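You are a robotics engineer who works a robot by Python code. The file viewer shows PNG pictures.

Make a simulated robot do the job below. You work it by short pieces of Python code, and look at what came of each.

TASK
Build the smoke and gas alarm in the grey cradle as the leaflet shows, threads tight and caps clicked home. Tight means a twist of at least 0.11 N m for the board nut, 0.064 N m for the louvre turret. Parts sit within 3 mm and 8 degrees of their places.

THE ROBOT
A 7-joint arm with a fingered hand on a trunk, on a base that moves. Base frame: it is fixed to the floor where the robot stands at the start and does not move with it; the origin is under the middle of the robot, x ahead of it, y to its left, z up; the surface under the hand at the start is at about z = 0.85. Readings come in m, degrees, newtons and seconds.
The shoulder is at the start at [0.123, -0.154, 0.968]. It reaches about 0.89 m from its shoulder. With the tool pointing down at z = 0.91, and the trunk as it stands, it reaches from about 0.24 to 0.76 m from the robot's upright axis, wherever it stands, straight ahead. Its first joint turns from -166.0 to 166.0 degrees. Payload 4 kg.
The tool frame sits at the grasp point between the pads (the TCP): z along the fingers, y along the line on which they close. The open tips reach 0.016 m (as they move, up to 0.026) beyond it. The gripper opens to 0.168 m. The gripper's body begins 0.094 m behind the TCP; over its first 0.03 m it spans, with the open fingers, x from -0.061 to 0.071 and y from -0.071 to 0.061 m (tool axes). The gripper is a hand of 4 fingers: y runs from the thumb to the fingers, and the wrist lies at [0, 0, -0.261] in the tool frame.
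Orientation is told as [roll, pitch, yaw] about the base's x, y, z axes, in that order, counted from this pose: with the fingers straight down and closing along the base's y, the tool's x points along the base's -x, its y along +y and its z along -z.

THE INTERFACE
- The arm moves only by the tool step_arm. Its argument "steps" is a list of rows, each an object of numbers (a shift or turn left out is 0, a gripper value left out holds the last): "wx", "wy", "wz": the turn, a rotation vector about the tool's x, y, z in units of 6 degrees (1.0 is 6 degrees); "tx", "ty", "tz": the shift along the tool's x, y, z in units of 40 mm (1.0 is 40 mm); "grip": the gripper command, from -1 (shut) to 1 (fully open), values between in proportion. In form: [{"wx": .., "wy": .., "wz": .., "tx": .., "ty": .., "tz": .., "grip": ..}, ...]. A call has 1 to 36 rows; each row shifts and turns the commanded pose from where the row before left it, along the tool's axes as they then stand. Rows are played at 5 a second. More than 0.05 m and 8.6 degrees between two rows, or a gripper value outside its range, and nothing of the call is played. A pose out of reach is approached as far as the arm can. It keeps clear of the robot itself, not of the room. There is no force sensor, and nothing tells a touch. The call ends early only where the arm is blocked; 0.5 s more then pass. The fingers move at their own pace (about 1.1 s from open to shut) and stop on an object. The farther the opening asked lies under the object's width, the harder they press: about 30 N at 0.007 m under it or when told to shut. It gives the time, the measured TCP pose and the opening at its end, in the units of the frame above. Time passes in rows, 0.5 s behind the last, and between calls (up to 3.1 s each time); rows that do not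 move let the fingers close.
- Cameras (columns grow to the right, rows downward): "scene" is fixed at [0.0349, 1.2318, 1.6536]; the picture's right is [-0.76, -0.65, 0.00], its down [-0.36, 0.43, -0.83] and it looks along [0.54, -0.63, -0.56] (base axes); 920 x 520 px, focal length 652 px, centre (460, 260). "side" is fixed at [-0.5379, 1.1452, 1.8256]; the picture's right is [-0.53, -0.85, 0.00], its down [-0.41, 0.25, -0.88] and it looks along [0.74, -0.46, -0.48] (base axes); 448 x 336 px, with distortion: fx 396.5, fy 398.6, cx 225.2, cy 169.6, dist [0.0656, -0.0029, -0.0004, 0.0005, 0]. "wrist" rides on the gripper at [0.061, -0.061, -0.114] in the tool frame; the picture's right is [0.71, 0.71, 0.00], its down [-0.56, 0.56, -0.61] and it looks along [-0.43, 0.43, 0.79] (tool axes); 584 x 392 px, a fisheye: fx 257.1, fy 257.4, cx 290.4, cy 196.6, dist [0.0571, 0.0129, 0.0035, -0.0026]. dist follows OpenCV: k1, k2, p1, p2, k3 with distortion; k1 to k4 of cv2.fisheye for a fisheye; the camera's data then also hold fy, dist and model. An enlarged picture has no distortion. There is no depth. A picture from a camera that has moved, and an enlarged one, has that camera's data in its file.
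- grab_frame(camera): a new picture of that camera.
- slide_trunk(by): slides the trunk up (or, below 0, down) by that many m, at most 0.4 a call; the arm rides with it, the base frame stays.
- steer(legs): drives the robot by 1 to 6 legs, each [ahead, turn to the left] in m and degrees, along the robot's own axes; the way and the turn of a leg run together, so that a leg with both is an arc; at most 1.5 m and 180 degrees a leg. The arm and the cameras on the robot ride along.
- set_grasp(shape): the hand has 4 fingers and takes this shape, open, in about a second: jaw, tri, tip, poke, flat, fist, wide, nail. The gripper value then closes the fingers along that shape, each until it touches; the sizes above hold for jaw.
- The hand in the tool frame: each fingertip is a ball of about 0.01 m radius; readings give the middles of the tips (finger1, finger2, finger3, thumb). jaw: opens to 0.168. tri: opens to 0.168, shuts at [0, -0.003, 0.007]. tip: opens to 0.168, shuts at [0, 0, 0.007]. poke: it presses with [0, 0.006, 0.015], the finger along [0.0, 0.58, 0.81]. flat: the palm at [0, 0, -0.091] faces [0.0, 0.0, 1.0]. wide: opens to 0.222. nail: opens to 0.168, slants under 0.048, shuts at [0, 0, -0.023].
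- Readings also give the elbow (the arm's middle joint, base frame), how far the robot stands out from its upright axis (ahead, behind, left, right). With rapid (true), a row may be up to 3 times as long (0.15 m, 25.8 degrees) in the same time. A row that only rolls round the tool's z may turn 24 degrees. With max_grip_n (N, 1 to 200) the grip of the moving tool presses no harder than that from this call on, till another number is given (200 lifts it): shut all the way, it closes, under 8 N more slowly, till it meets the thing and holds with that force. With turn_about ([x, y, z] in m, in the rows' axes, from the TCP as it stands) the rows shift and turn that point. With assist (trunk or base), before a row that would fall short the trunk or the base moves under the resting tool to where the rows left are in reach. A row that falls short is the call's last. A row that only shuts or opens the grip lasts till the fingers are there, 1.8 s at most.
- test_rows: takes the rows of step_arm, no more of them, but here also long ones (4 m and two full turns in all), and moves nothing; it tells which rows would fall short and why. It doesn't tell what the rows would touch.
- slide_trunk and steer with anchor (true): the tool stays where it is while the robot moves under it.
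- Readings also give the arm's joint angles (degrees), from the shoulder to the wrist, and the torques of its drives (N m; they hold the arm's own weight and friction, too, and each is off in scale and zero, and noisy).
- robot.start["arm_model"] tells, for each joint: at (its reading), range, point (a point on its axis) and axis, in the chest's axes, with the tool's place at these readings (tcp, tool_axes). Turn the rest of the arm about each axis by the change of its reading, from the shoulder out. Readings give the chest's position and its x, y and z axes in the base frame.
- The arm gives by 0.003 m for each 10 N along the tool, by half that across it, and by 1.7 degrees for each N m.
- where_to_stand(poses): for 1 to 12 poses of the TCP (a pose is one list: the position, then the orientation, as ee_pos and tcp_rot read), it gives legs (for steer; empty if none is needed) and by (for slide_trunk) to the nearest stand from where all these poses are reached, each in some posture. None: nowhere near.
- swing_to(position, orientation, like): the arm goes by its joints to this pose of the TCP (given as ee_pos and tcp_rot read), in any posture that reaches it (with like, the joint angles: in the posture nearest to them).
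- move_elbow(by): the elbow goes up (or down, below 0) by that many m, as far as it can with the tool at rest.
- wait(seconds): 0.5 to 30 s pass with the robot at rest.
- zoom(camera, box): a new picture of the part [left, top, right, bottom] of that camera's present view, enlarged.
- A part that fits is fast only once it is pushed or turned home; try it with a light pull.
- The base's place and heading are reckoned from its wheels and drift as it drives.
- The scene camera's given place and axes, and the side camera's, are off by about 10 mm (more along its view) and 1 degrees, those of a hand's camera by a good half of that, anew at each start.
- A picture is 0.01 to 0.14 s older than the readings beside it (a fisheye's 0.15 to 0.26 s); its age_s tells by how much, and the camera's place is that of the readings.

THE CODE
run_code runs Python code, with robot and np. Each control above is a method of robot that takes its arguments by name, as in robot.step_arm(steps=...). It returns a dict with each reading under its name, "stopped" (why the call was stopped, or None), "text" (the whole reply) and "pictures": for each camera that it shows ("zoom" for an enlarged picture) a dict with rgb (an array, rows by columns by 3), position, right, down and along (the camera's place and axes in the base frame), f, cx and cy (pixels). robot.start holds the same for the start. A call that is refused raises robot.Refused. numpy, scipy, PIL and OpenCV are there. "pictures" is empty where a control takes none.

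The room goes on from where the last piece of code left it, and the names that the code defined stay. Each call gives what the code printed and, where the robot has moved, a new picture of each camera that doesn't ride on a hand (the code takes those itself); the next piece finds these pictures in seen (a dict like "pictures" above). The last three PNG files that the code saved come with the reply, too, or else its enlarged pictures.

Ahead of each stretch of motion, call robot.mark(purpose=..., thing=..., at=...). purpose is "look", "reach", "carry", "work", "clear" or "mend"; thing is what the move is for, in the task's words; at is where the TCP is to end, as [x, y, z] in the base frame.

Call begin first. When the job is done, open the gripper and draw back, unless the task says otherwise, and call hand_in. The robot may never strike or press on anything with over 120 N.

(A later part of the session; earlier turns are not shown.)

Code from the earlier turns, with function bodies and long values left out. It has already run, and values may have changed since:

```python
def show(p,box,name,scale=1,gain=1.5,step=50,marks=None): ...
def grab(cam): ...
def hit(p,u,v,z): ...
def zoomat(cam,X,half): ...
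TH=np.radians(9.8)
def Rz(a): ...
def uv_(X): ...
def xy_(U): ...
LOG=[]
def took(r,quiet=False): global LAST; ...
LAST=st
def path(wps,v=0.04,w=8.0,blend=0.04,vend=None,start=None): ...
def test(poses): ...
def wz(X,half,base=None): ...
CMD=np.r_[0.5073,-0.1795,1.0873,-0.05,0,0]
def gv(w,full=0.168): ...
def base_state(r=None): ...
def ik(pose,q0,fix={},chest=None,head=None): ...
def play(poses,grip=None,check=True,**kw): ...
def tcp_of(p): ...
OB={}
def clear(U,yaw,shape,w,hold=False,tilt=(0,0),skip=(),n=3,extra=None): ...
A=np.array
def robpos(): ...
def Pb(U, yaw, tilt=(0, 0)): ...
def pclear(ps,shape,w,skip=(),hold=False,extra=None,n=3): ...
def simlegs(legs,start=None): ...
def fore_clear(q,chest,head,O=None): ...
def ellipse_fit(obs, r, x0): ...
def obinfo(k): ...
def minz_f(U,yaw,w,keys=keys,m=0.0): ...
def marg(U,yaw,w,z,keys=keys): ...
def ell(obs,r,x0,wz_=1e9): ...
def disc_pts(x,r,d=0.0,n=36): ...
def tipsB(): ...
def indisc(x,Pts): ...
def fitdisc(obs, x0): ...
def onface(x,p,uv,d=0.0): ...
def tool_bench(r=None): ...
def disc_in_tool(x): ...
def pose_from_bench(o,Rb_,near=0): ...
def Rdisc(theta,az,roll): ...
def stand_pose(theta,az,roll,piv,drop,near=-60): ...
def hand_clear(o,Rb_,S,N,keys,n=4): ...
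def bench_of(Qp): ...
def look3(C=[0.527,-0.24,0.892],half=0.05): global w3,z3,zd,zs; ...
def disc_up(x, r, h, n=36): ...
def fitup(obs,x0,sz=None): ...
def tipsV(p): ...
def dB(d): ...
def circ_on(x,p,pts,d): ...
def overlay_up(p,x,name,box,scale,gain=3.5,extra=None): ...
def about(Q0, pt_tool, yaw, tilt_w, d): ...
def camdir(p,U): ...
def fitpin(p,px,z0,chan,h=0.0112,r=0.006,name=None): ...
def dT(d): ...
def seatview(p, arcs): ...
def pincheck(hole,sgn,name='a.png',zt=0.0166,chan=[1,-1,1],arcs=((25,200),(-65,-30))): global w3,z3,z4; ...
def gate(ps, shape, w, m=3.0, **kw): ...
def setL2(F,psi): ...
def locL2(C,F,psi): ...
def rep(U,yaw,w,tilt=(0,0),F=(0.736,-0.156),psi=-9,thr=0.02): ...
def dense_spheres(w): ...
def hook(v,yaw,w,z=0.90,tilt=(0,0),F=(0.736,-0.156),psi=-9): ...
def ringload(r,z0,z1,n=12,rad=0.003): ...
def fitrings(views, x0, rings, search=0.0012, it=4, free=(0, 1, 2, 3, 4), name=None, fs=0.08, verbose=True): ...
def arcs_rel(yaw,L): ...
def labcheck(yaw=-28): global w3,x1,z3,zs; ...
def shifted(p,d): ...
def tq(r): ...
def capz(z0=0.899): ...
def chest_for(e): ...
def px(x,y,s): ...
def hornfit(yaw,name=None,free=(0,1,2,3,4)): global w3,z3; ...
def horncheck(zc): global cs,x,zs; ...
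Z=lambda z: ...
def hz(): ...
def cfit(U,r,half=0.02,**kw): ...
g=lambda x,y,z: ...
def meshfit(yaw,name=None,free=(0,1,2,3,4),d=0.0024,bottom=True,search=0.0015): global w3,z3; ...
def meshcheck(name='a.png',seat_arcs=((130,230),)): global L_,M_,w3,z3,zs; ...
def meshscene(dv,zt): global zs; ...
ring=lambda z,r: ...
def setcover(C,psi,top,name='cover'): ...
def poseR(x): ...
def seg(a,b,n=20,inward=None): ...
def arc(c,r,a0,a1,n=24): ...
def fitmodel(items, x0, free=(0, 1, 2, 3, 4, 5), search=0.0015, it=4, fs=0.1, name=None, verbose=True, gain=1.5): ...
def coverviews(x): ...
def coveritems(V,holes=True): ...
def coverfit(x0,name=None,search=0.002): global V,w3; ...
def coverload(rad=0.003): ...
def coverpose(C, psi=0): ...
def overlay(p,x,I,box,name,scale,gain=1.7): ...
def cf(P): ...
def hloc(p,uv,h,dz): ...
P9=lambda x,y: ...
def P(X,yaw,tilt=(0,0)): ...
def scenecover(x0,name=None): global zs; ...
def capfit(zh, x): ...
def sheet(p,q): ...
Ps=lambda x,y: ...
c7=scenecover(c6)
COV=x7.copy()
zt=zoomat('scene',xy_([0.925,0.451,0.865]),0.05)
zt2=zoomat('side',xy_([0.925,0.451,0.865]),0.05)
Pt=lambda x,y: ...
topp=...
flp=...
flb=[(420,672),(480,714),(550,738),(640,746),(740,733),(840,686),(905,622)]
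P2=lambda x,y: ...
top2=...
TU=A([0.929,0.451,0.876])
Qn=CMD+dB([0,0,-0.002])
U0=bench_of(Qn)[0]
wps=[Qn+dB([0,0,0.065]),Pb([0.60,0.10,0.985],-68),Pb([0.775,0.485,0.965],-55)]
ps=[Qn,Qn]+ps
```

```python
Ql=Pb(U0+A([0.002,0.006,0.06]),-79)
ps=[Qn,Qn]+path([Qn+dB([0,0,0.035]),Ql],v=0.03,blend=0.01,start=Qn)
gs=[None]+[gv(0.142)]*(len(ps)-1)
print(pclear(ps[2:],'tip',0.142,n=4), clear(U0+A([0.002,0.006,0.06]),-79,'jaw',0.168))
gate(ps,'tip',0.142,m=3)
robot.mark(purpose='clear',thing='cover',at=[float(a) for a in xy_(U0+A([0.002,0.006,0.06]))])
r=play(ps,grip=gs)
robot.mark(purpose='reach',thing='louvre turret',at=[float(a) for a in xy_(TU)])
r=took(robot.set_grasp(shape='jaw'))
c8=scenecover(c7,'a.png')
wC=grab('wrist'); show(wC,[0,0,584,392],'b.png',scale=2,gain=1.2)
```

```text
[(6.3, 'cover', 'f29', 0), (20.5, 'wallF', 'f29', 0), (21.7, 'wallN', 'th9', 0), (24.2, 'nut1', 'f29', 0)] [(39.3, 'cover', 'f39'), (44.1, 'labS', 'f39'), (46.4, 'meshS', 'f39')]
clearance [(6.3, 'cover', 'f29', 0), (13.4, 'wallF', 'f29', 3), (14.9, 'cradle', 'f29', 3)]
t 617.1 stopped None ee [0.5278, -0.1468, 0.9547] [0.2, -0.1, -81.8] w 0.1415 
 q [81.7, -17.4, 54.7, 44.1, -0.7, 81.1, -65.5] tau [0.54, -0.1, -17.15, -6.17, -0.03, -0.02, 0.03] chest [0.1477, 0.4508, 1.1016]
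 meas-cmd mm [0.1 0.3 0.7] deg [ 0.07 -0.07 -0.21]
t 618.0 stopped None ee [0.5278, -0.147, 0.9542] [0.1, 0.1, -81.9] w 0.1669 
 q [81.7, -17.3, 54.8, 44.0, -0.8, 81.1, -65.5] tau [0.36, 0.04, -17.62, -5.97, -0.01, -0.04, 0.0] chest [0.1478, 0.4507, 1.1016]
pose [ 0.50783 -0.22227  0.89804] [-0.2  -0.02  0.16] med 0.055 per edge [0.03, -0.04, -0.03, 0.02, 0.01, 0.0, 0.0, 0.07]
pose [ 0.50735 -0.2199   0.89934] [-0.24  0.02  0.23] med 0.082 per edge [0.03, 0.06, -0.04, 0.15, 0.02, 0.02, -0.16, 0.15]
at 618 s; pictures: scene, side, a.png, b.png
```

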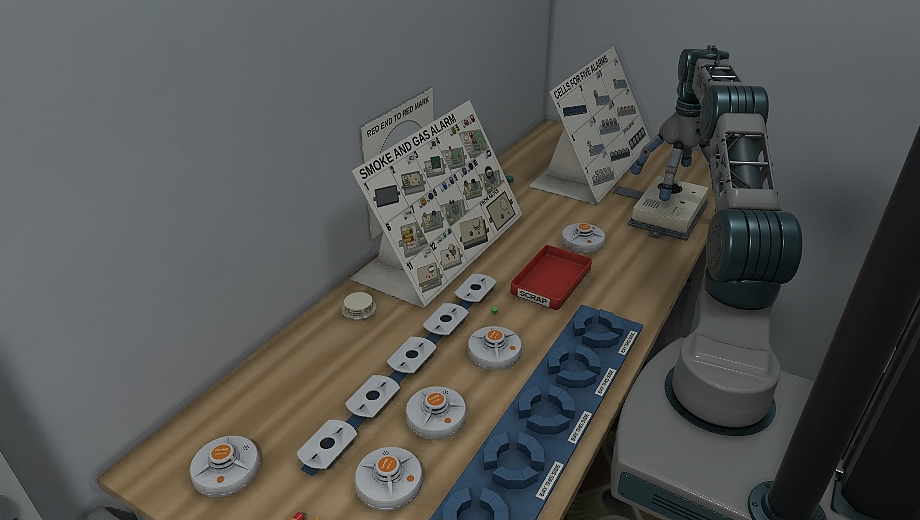

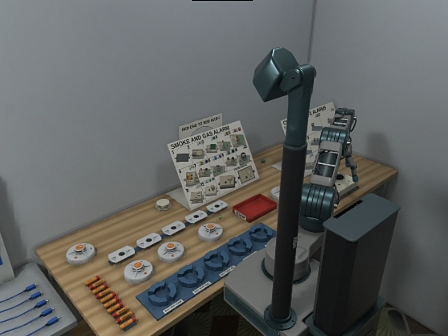

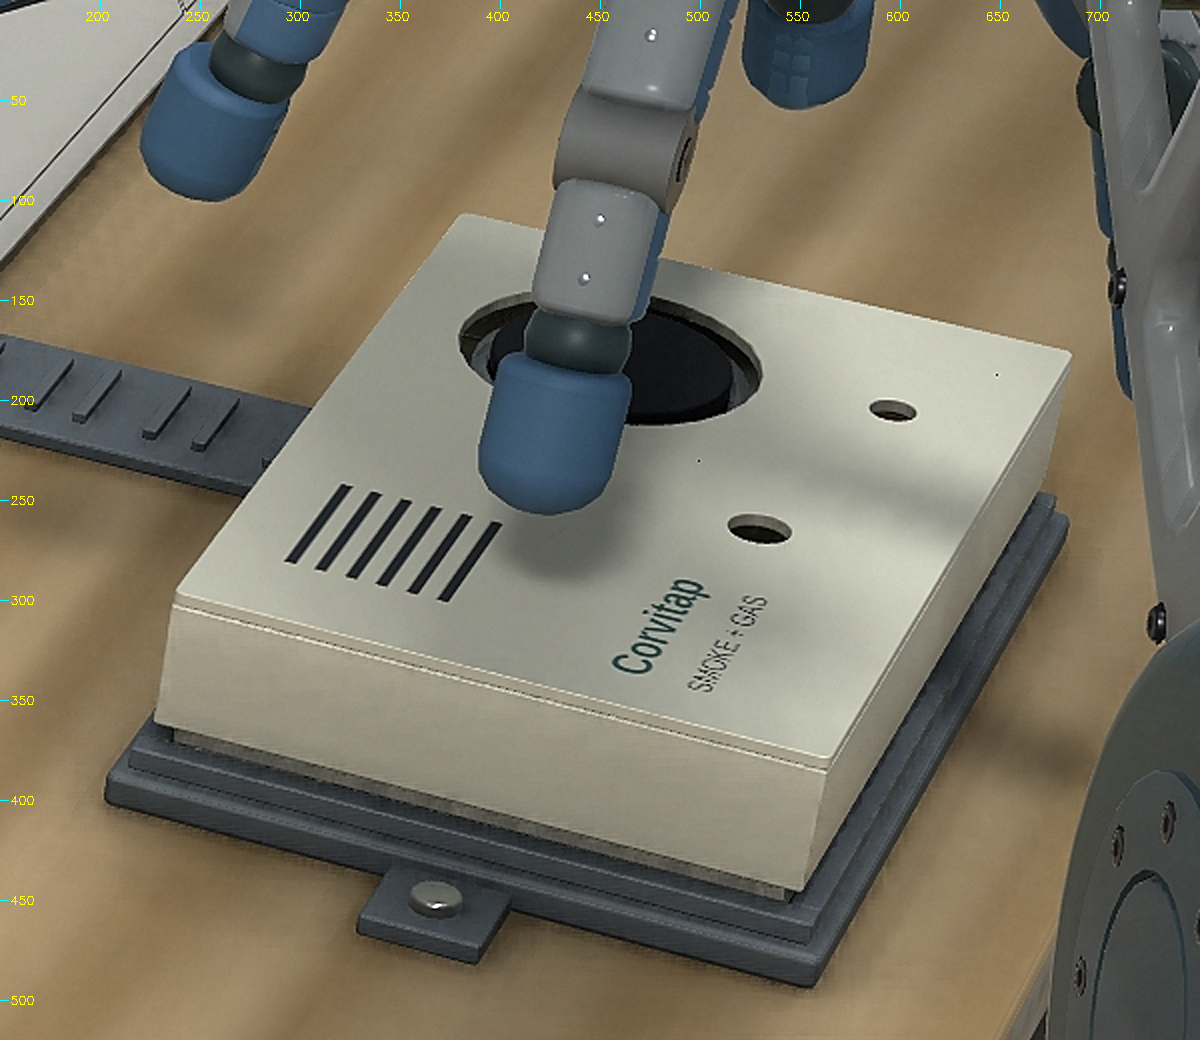

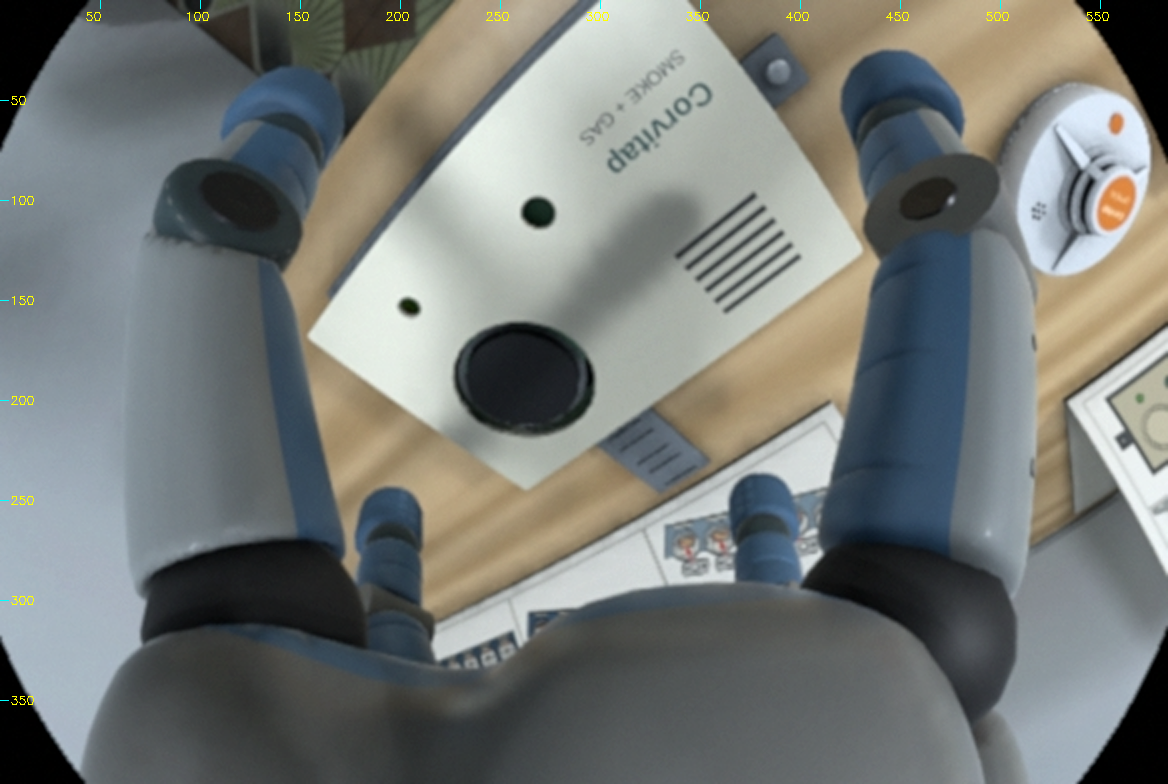

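```python
GRIP=1.0
zhC=wz(xy_(COV[:3]+A([0.0175,-0.0446,0])),0.04,wC); show(zhC,[0,0,2000,2000],'a.png',scale=2,gain=2.2)
Ut=A([0.917,0.460,0.915])
wps=[Pb([0.58,0.05,0.975],-70),Pb([0.74,0.44,0.965],-56),Pb([0.85,0.485,0.935],-55),Pb(Ut,-55)]
ps=path(wps,v=0.045,w=8,blend=0.05); print(len(ps))
ws=[max(0.076,0.168-0.025*(i+1)) for i in range(len(ps))]
gate(ps,'jaw',[max(0.076,0.168-0.02*i) for i in range(len(ps))],m=8)
_=test(ps)
q_=A(LAST['joint angles'],float); c_,h_=base_state()
for Q_ in ps[-6::2]+[Pb(TU+A([0,0,0.002]),-55)]:
    q_,e_=ik(Q_,q_); print(q_.round(0),round(e_,2),fore_clear(q_,c_,h_))
```

```text
22
clearance [(19.7, 'L1', 'f33', 77), (31.3, 'back', 'f23', 87), (39.6, 'cover', 'f39', 0)]
every row is in reach
fingertips at the last pose, as now bent (base frame): [[0.802, 0.654, 0.909], [0.931, 0.623, 0.909], [0.903, 0.493, 0.909], [0.774, 0.524, 0.908]]
[ 66. -88.  35.  77.  -0.  68.  -2.] 0.0 [186, 572]
[ 50. -72.  47.  61.  -0.  72.  -4.] 0.0 [128, 570]
[ 36. -53.  57.  47.  -0.  76.  -9.] 0.0 [70, 556]
[ 31. -44.  64.  41.  -0.  74. -13.] 0.0 [38, 547]
at 618 s; pictures: scene, side, a.png
```

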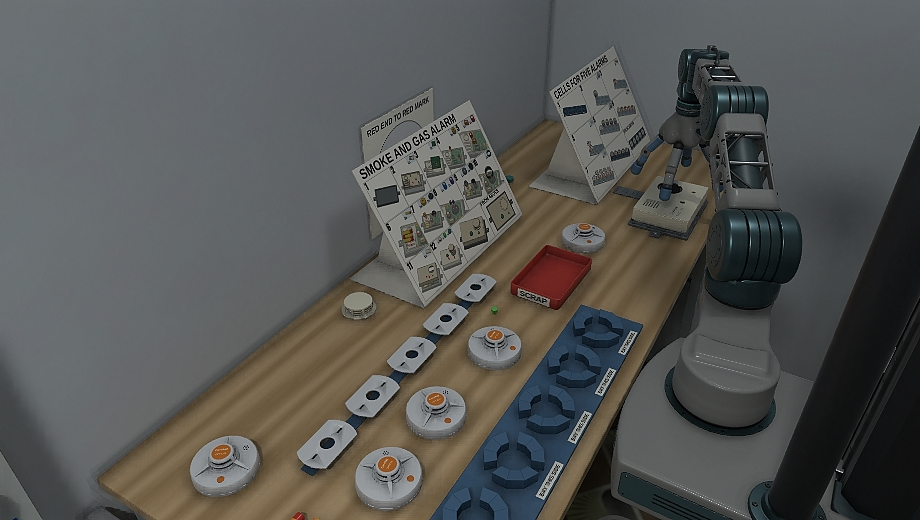

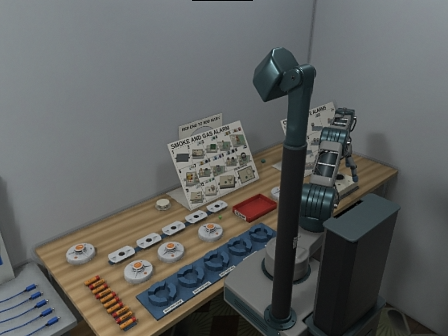

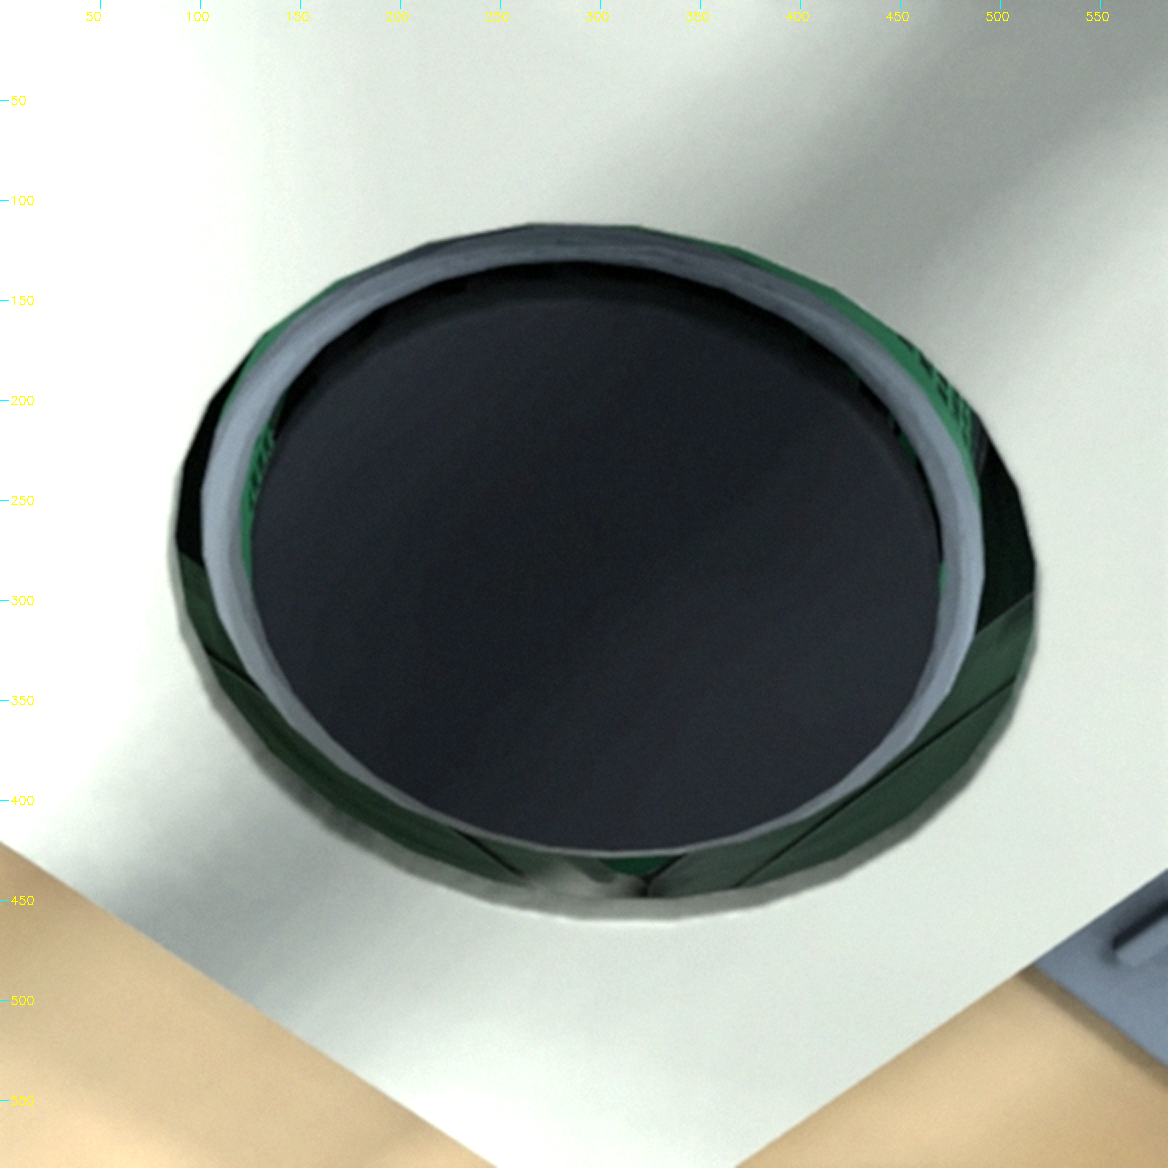

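```python
r=play(ps+[ps[-1]],grip=[gv(w_) for w_ in ws+[ws[-1]]])
print(fore_clear(A(LAST['joint angles']),*base_state()))
wT=grab('wrist'); show(wT,[0,0,584,392],'a.png',scale=2,gain=1.2)
zT=wz(xy_(TU-A([0,0,0.008])),0.045,wT); show(zT,[0,0,2000,2000],'b.png',scale=2,gain=1.3)
```

```text
t 623.1 stopped None ee [0.8521, 0.575, 0.9156] [0.0, 0.0, -57.9] w 0.0752 
 q [27.7, -41.4, 55.2, 51.1, -0.2, 73.7, -12.0] tau [0.83, 0.03, -17.44, -5.75, -0.07, 0.14, 0.0] chest [0.1492, 0.4509, 1.1034]
 meas-cmd mm [0.7 0.6 0.6] deg [-0.03  0.    0.  ]
[59, 562]
at 623 s; pictures: scene, side, a.png, b.png
```

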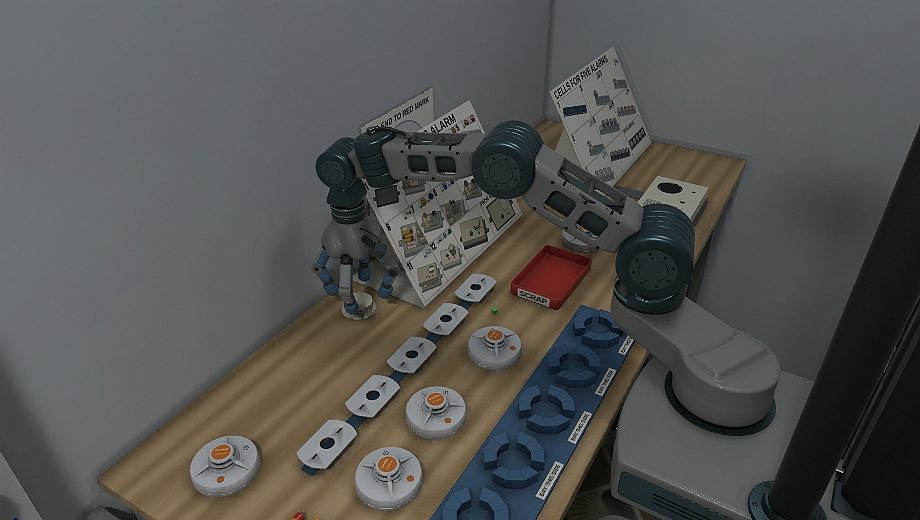

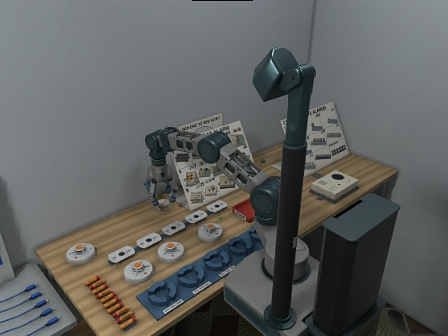

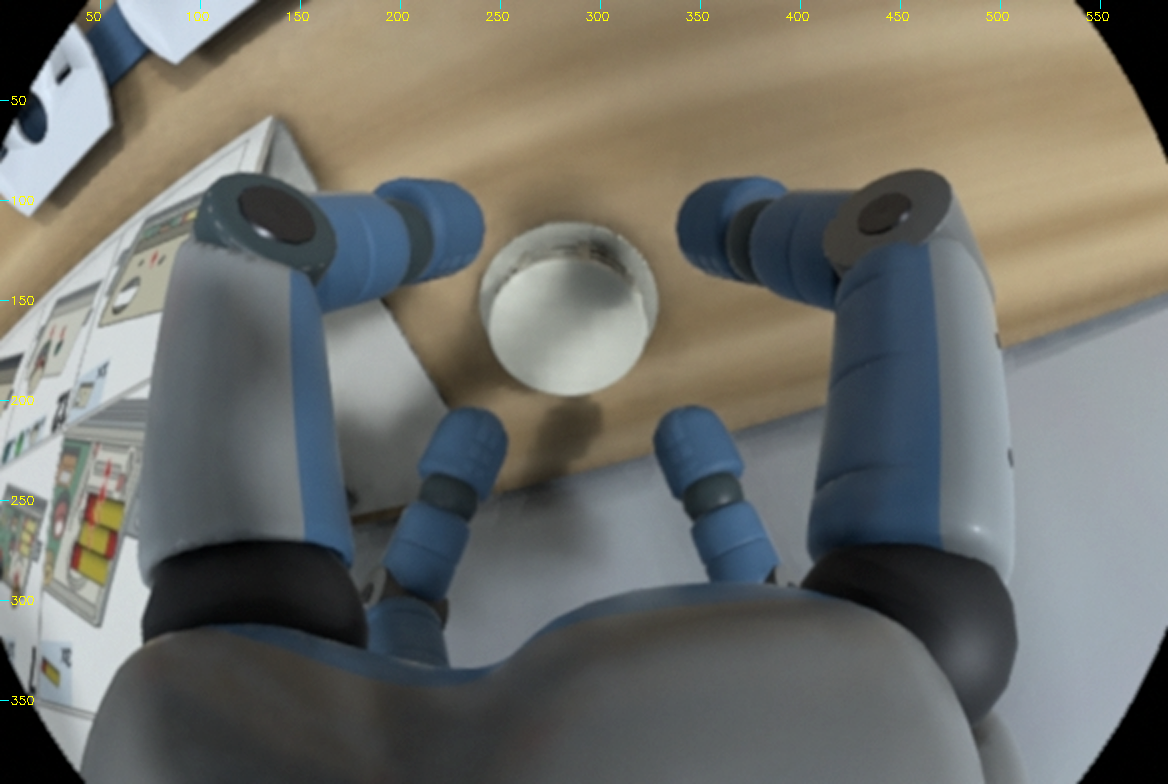

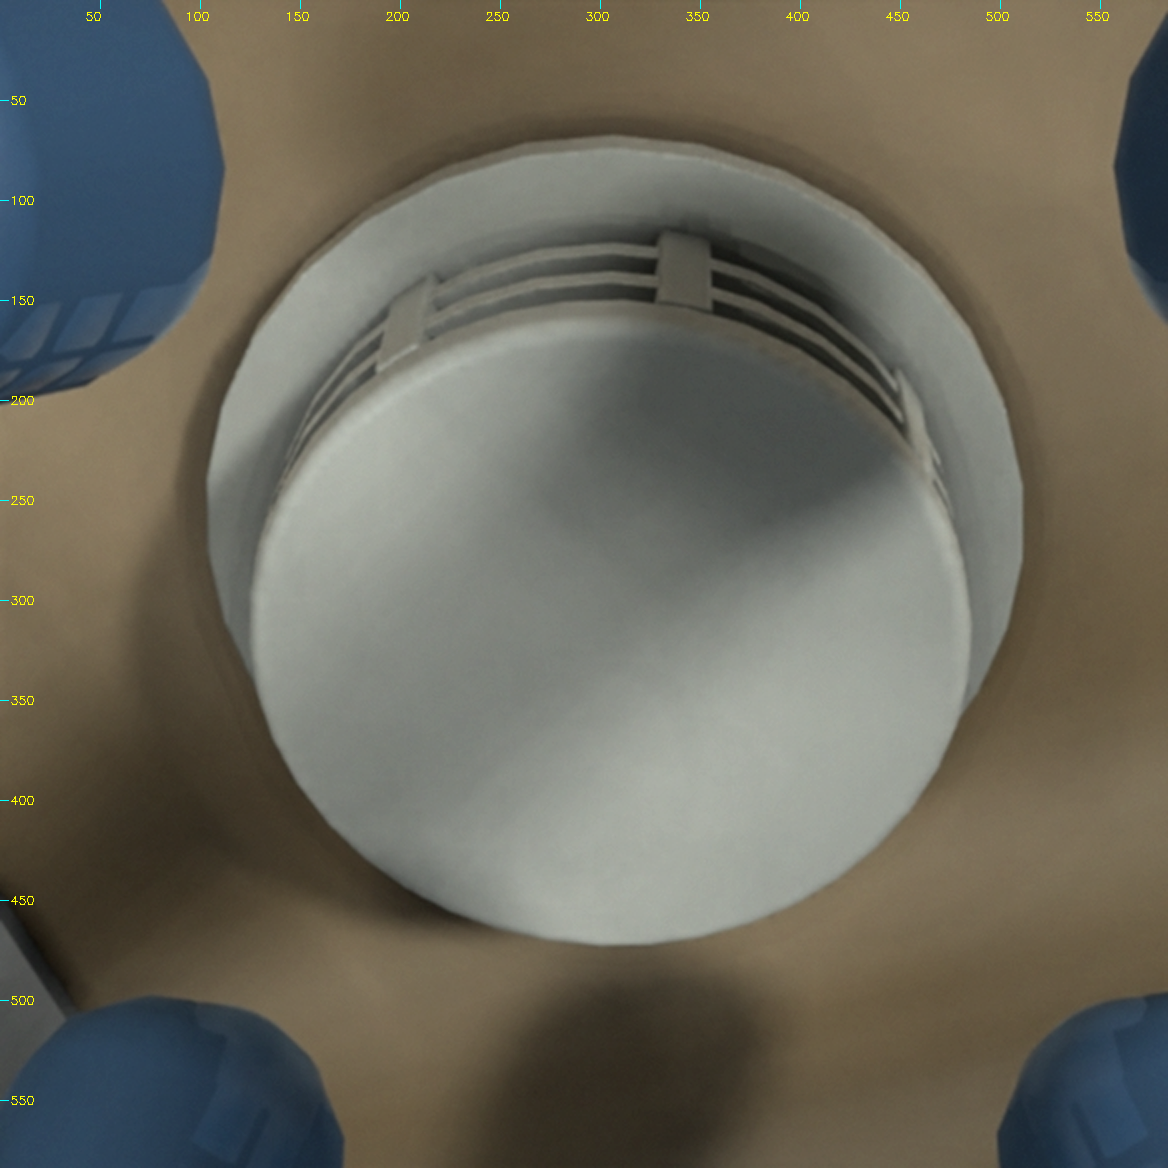

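```python
tp=[(252,620),(268,720),(330,825),(450,912),(620,945),(780,912),(900,825),(955,730),(971,640)]
fp=[(228,630),(207,500),(225,400),(300,275),(420,190),(610,137),(780,172),(920,265),(1000,395),(1023,520),(1003,635)]
for z_ in (0.873,0.875,0.877): print('top',z_,cf(A([uv_(hit(zT,*px(*q_,2),z_))[:2] for q_ in tp])))
for z_ in (0.855,0.857,0.859): print('fl',z_,cf(A([uv_(hit(zT,*px(*q_,2),z_))[:2] for q_ in fp])))
t_,Rt_=tcp_of(wT); print('tcp of view',uv_(t_).round(5),'cmd',bench_of(CMD)[0].round(5))
zs_=zoomat('scene',xy_([0.92,0.455,0.89]),0.06); show(zs_,[0,0,2000,2000],'a.png',scale=1.6,gain=1.5)
```

```text
top 0.873 (array([0.93156328, 0.45152595]), np.float64(0.028064887387957222))
top 0.875 (array([0.9304479, 0.451992 ]), np.float64(0.027706336947384932))
top 0.877 (array([0.92933252, 0.45245805]), np.float64(0.027347786506825983))
fl 0.855 (array([0.93114375, 0.4517152 ]), np.float64(0.0343603285504131))
fl 0.857 (array([0.9301482 , 0.45213102]), np.float64(0.03396661854784523))
fl 0.859 (array([0.92915265, 0.45254684]), np.float64(0.0335729085452528))
tcp of view [0.91714 0.46161 0.91522] cmd [0.917 0.46  0.915]
at 623 s; pictures: a.png
```

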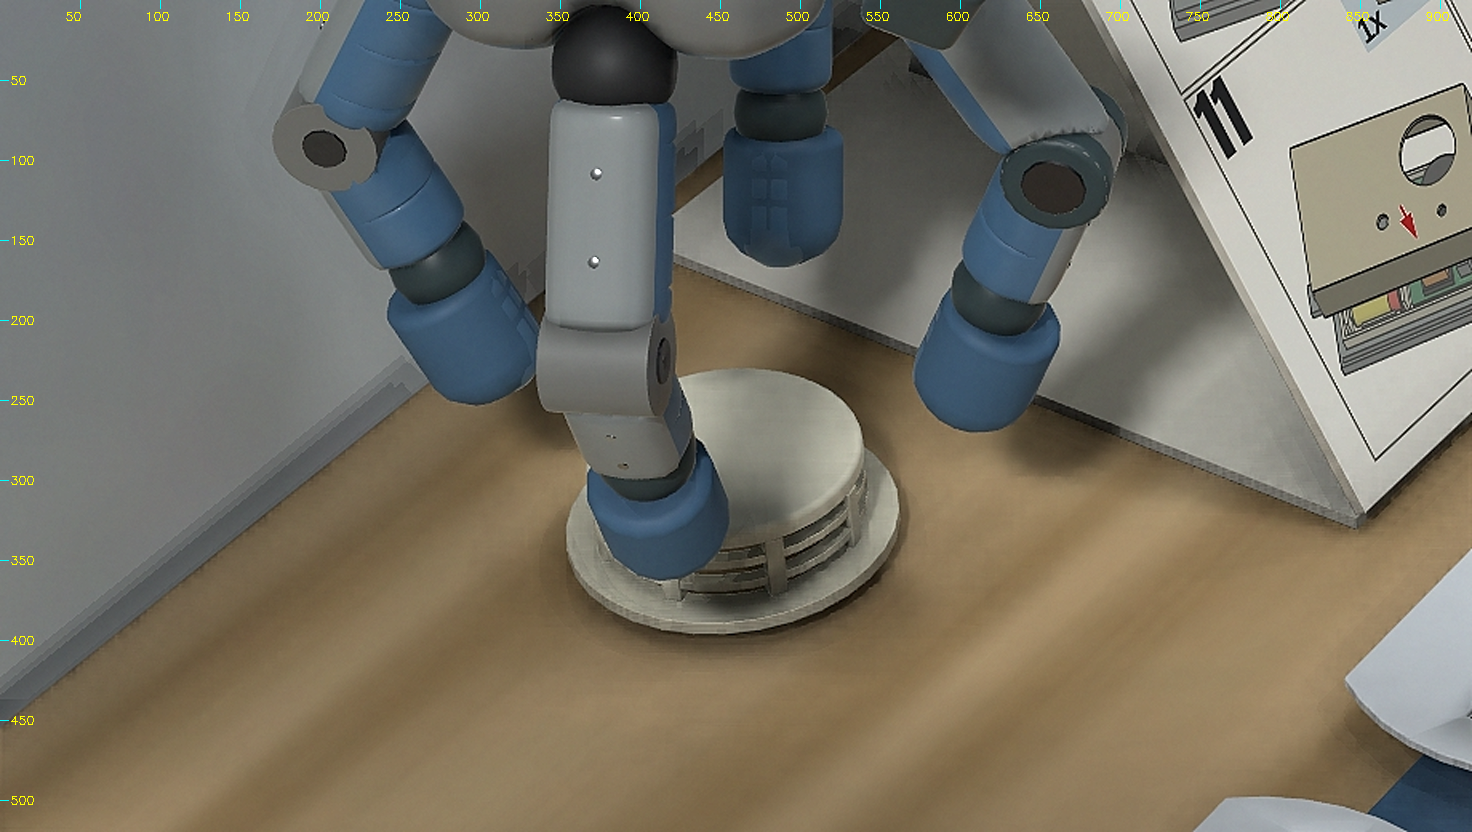

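```python
TU=A([0.9305,0.452,0.8752]); d_=A([TU[0],TU[1],0.8774])-uv_(t_)
Qg=CMD+dB(d_)
ps=path([CMD+dB([d_[0],d_[1],-0.019]),Qg],v=0.014,blend=0.008); print(len(ps))
gate(ps,'jaw',0.076,m=5)
r=play(ps+[ps[-1]])
r=play([CMD],grip=gv(0.04),max_grip_n=7)
print(LAST['fingertips'])
wT2=grab('wrist'); zT2=wz(xy_(TU-A([0,0,0.008])),0.05,wT2); show(zT2,[0,0,2000,2000],'b.png',scale=2,gain=1.3)
zs_=zoomat('scene',xy_([0.93,0.452,0.875]),0.06); show(zs_,[200,60,720,460],'a.png',scale=2.4,gain=1.5)
```

```text
5
clearance [(15.8, 'L1', 'palm', 11), (17.9, 'back', 'f23', 15), (20.9, 'L1f', 'f38', 19)]
t 624.5 stopped None ee [0.8663, 0.567, 0.876] [-0.1, 0.1, -57.9] w 0.0752 
 q [25.5, -37.4, 60.9, 48.4, -0.1, 70.9, -13.9] tau [0.77, -0.39, -18.48, -5.68, 0.04, -0.06, -0.04] chest [0.1491, 0.4508, 1.1034]
 meas-cmd mm [ 0.4  0.6 -1.2] deg [-0.03  0.03  0.14]
t 625.5 stopped None ee [0.8664, 0.567, 0.8763] [0.0, 0.0, -57.9] w 0.0546 
 q [25.6, -37.5, 60.8, 48.4, -0.1, 70.8, -13.9] tau [0.15, -0.03, -18.22, -6.18, -0.05, 0.03, 0.0] chest [0.1491, 0.4508, 1.1034]
 meas-cmd mm [ 0.5  0.6 -0.9] deg [-0.03  0.    0.  ]
[[0.0349, 0.0, 0.006], [0.0002, 0.035, 0.0063], [-0.0349, 0.0, 0.0063], [-0.0003, -0.0349, 0.0065]]
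at 626 s; pictures: scene, side, b.png, a.png
```

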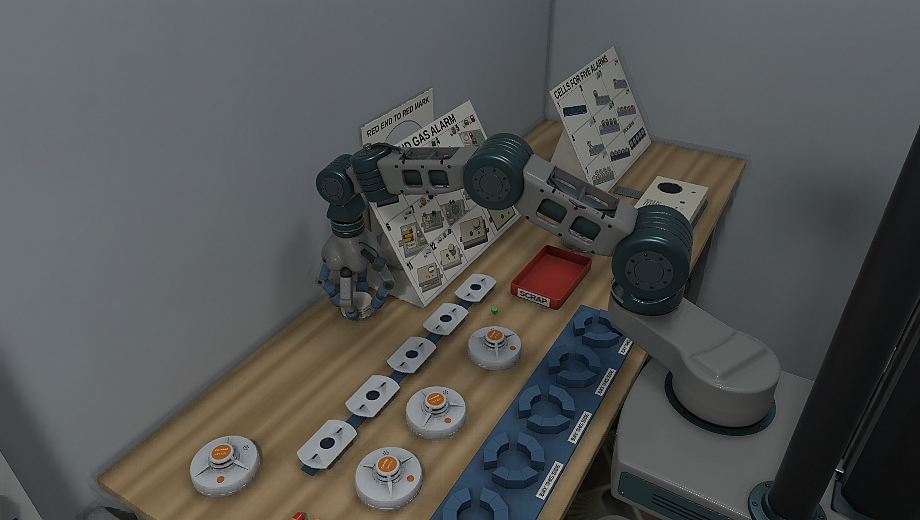

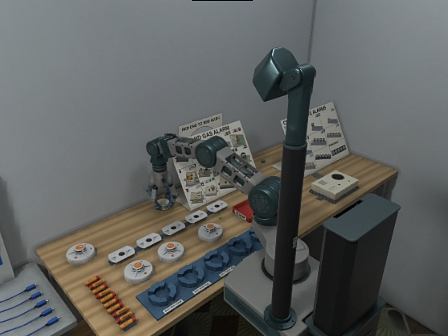

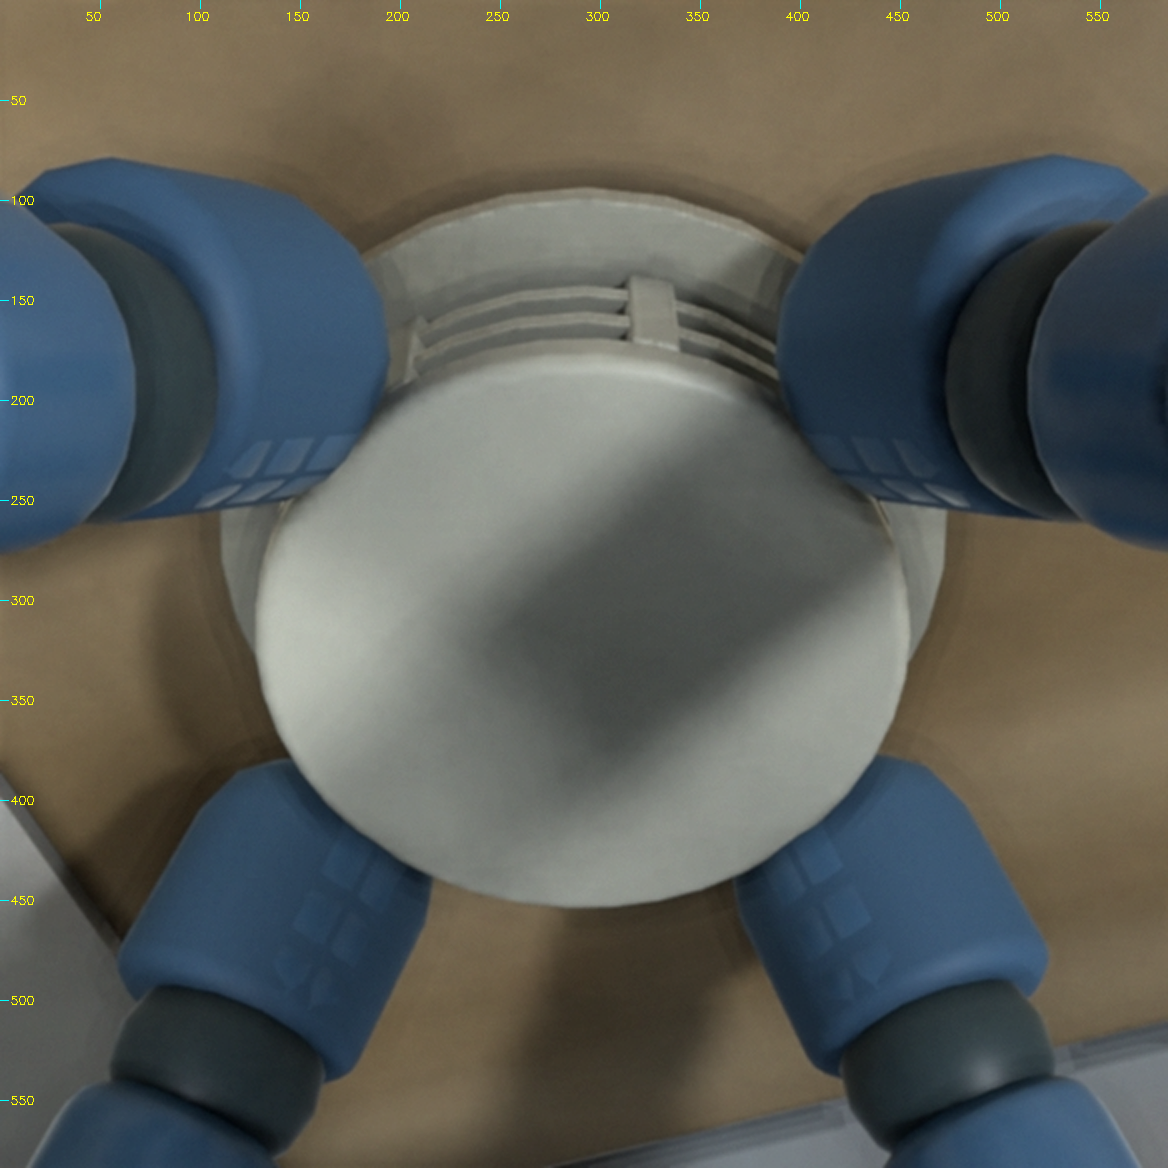

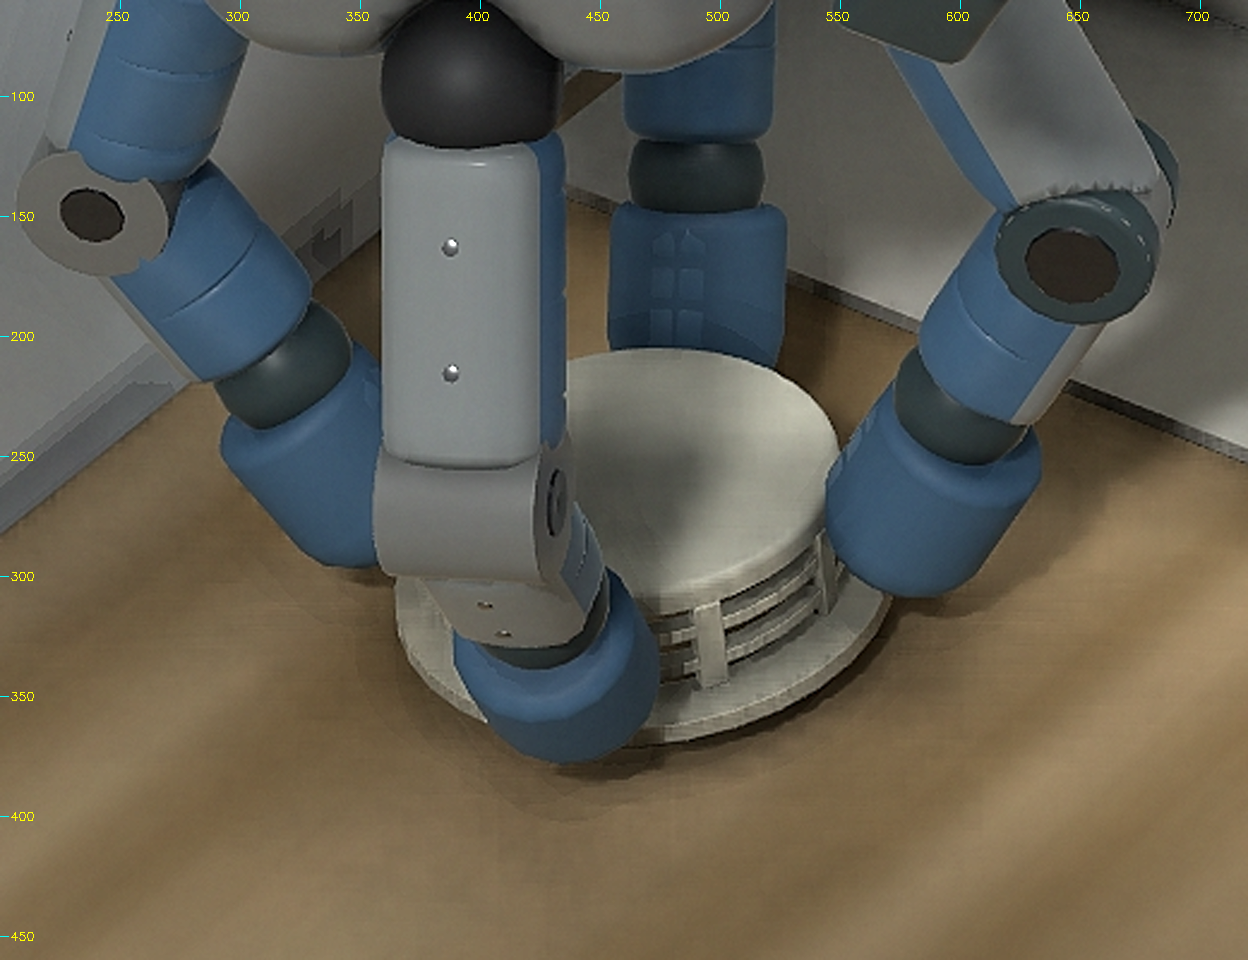

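```python
def turfit(name=None,x0=None):
    global wTf,zTf
    wTf=grab('wrist'); t,Rt_=tcp_of(wTf); c=t+Rt_@A([0,0,0.002]); zTf=wz(t+Rt_@A([0,0,0.009]),0.05,wTf)
    yaw=np.degrees(np.arctan2(-Rt_[1,0],-Rt_[0,0]))
    x=fitrings([zTf],np.r_[uv_(c),0,0] if x0 is None else x0,[[(-0.001,0.02785,arcs_rel(yaw,[(75,115),(158,202),(245,285)]),0),(-0.0178,0.03385,arcs_rel(yaw,[(-28,28),(76,92),(268,284)]),0)]],search=0.002,name=name)
    o=(xy_(x[:3])-t)@Rt_; n=Rz(TH)@A([x[3],x[4],1]); print(' in tool',(o*1000).round(2),'axis in tool',np.degrees((n@Rt_)[:2]).round(2))
    return x,o
xT,oT=turfit('a.png')
TE=A([0.920,-0.176,0.8676]); GR=A([0.694,0.3246,0.862])
for yv in (-0.19,-0.1,-0.03,0.03,0.07):
    ch,hd=chest_for((0.203,yv,0)); out=[]
    Q_=Pb([TE[0],TE[1],0.870],-35); dirn=-np.degrees(np.arctan2(TE[1]-yv,TE[0]-0.263))
    for j2 in (-38,-20,0,20):
        q_,e_=ik(Q_,[dirn-j2*0.68,j2,60,48,0,70,0],fix={1:j2},chest=ch,head=hd); out.append((j2,round(e_,1),round(q_[5]),fore_clear(q_,ch,hd)))
    print(yv,round(np.hypot(TE[1]-yv,0.657),3),out)
for yaw in range(-180,180,15): print(yaw,[clear([TE[0],TE[1],z_],yaw,'jaw',0.04,skip=('teal',),n=1)[0] for z_ in (0.870,0.90)])
```

```text
c [0.92913 0.45202 0.87748] tilt deg [-3.1  0.5] med 0.059 inl 0.75
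 in tool [ 1.26 -1.5   0.15] axis in tool [ 1.79 -2.7 ]
-0.19 0.657 [(-38, np.float64(0.0), 66, [89, 19]), (-20, np.float64(0.0), 61, [91, 25]), (0, np.float64(0.0), 60, [94, 26]), (20, np.float64(0.0), 61, [96, 22])]
-0.1 0.661 [(-38, np.float64(0.0), 67, [93, 15]), (-20, np.float64(0.0), 62, [95, 21]), (0, np.float64(0.0), 61, [96, 22]), (20, np.float64(0.0), 62, [96, 19])]
-0.03 0.673 [(-38, np.float64(0.0), 71, [96, 8]), (-20, np.float64(0.0), 65, [96, 16]), (0, np.float64(0.0), 63, [96, 18]), (20, np.float64(0.0), 65, [95, 15])]
0.03 0.689 [(-38, np.float64(0.0), 79, [96, -1]), (-20, np.float64(0.0), 70, [96, 9]), (0, np.float64(0.0), 67, [95, 12]), (20, np.float64(0.0), 70, [94, 9])]
0.07 0.702 [(-38, np.float64(4.6), 85, [94, -2]), (-20, np.float64(0.0), 75, [96, 1]), (0, np.float64(0.0), 72, [95, 6]), (20, np.float64(0.0), 75, [94, 4])]
-180 [(11.0, 'back', 'cam'), (11.0, 'back', 'cam')]
-165 [(13.5, 'L2f', 'f37'), (27.1, 'back', 'cam')]
-150 [(15.2, 'L2f', 'f37'), (35.0, 'back', 'f13')]
-135 [(19.1, 'L2f', 'f37'), (25.4, 'L1', 'cam')]
-120 [(22.7, 'L1', 'cam'), (20.9, 'L1', 'cam')]
-105 [(19.6, 'L2f', 'th7'), (28.6, 'L1', 'cam')]
-90 [(14.2, 'L2f', 'th7'), (32.1, 'back', 'f23')]
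-75 [(13.5, 'L2f', 'th7'), (31.4, 'back', 'f23')]
-60 [(15.2, 'L2f', 'th7'), (35.0, 'back', 'f23')]
-45 [(19.1, 'L2f', 'th7'), (29.4, 'L2', 'cam')]
-30 [(25.0, 'L2f', 'th7'), (27.0, 'L2', 'cam')]
-15 [(19.6, 'L2f', 'f17'), (31.6, 'L2', 'cam')]
0 [(14.2, 'L2f', 'f17'), (32.1, 'back', 'f33')]
15 [(13.5, 'L2f', 'f17'), (31.4, 'back', 'f33')]
30 [(15.2, 'L2f', 'f17'), (35.0, 'back', 'f33')]
45 [(19.1, 'L2f', 'f17'), (40.1, 'L2f', 'f18')]
60 [(25.0, 'L2f', 'f17'), (43.9, 'L2f', 'f18')]
75 [(19.6, 'L2f', 'f27'), (36.9, 'back', 'th3')]
90 [(14.2, 'L2f', 'f27'), (32.1, 'back', 'th3')]
105 [(13.5, 'L2f', 'f27'), (15.5, 'back', 'cam')]
120 [(2.8, 'back', 'cam'), (2.8, 'back', 'cam')]
135 [(-4.2, 'back', 'cam'), (-4.2, 'back', 'cam')]
150 [(-5.1, 'back', 'cam'), (-5.1, 'back', 'cam')]
165 [(0.1, 'back', 'cam'), (0.1, 'back', 'cam')]
at 626 s; pictures: a.png
```

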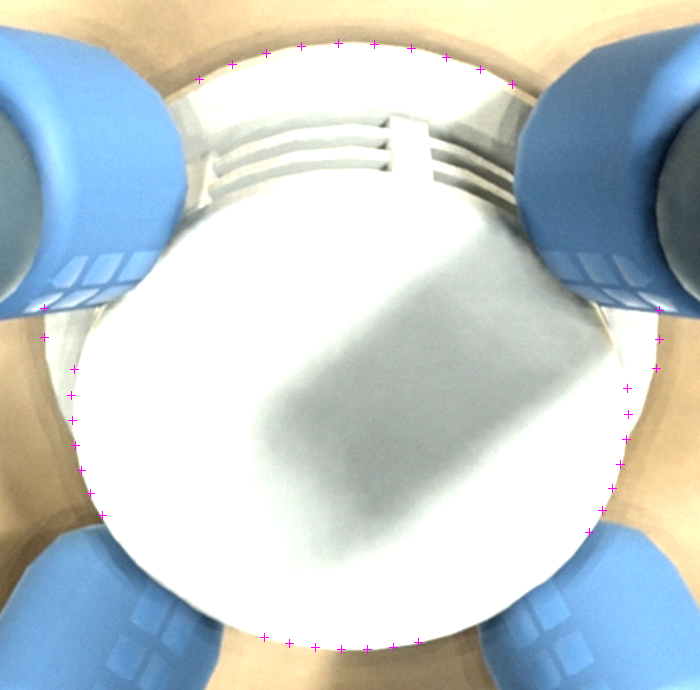

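```python
def turfit(name=None):
    global wTf,zTf
    wTf=grab('wrist'); t,Rt_=tcp_of(wTf); c=t+Rt_@A([0,0,0.002]); zTf=wz(t+Rt_@A([0,0,0.009]),0.05,wTf)
    yaw=np.degrees(np.arctan2(-Rt_[1,0],-Rt_[0,0]))
    x=fitrings([zTf],np.r_[uv_(c),0,0],[[(-0.0008,0.0276,arcs_rel(yaw,[(158,202)]),0),(-0.0012,0.02785,arcs_rel(yaw,[(85,115),(245,275)]),0),(-0.0197,0.03385,arcs_rel(yaw,[(-28,28)]),0),(-0.0172,0.03385,arcs_rel(yaw,[(76,92),(268,284)]),0)]],search=0.002,name=name)
    o=(xy_(x[:3])-t)@Rt_; n=Rz(TH)@A([x[3],x[4],1]); print(' in tool',(o*1000).round(2),'axis in tool',np.degrees((n@Rt_)[:2]).round(2))
    return x,o
xT,oT=turfit()
from scipy.optimize import least_squares
def endof(legs,start):
    (u,v),hh=start; p=A([u,v],float); hh=np.radians(hh); out=[]
    for L_,T_ in legs:
        for i in range(50):
            hh+=np.radians(T_)/100; p=p+L_/50*A([np.cos(hh),np.sin(hh)]); hh+=np.radians(T_)/100; out.append((p[0],p[1],np.degrees(hh)))
    return A(out)
st=robpos(); print(st)
mk=lambda y:[[-0.16,-92],[y[0],y[1]],[0.13,92-y[1]-st[1]]]
so=least_squares(lambda y:endof(mk(y),st)[-1,:2]-[0.201,-0.15],[0.58,0]); legs=[[round(float(a),3),round(float(b),1)] for a,b in mk(so.x)]; print(legs); simlegs(legs)
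for l_ in LOG[::1]:
    p_=l_['robot x, y, heading']; e_=Rz(-np.radians(p_[2]))@(A(l_['ee_pos'])-[p_[0],p_[1],0])
    if abs(e_[0]-0.322)<0.03 and abs(e_[1]+0.117)<0.07 and e_[2]<1.0: print(e_.round(3),round(l_['tcp_rot'][2]-p_[2]),l_['joint angles'])
```

```text
c [0.92983 0.45164 0.87753] tilt deg [-1.7 -0.5] med 0.038 inl 0.85
 in tool [ 0.62 -1.03  0.1 ] axis in tool [ 0.29 -1.84]
(array([0.2036, 0.4218]), np.float64(-0.73))
[[-0.16, -92.0], [0.596, 7.2], [0.13, 85.6]]
end [ 0.2012 -0.1496  0.07  ] platform margin 0.022 leg 0.139 wall 0.164
at 626 s; pictures: 1790_zoom.png
```

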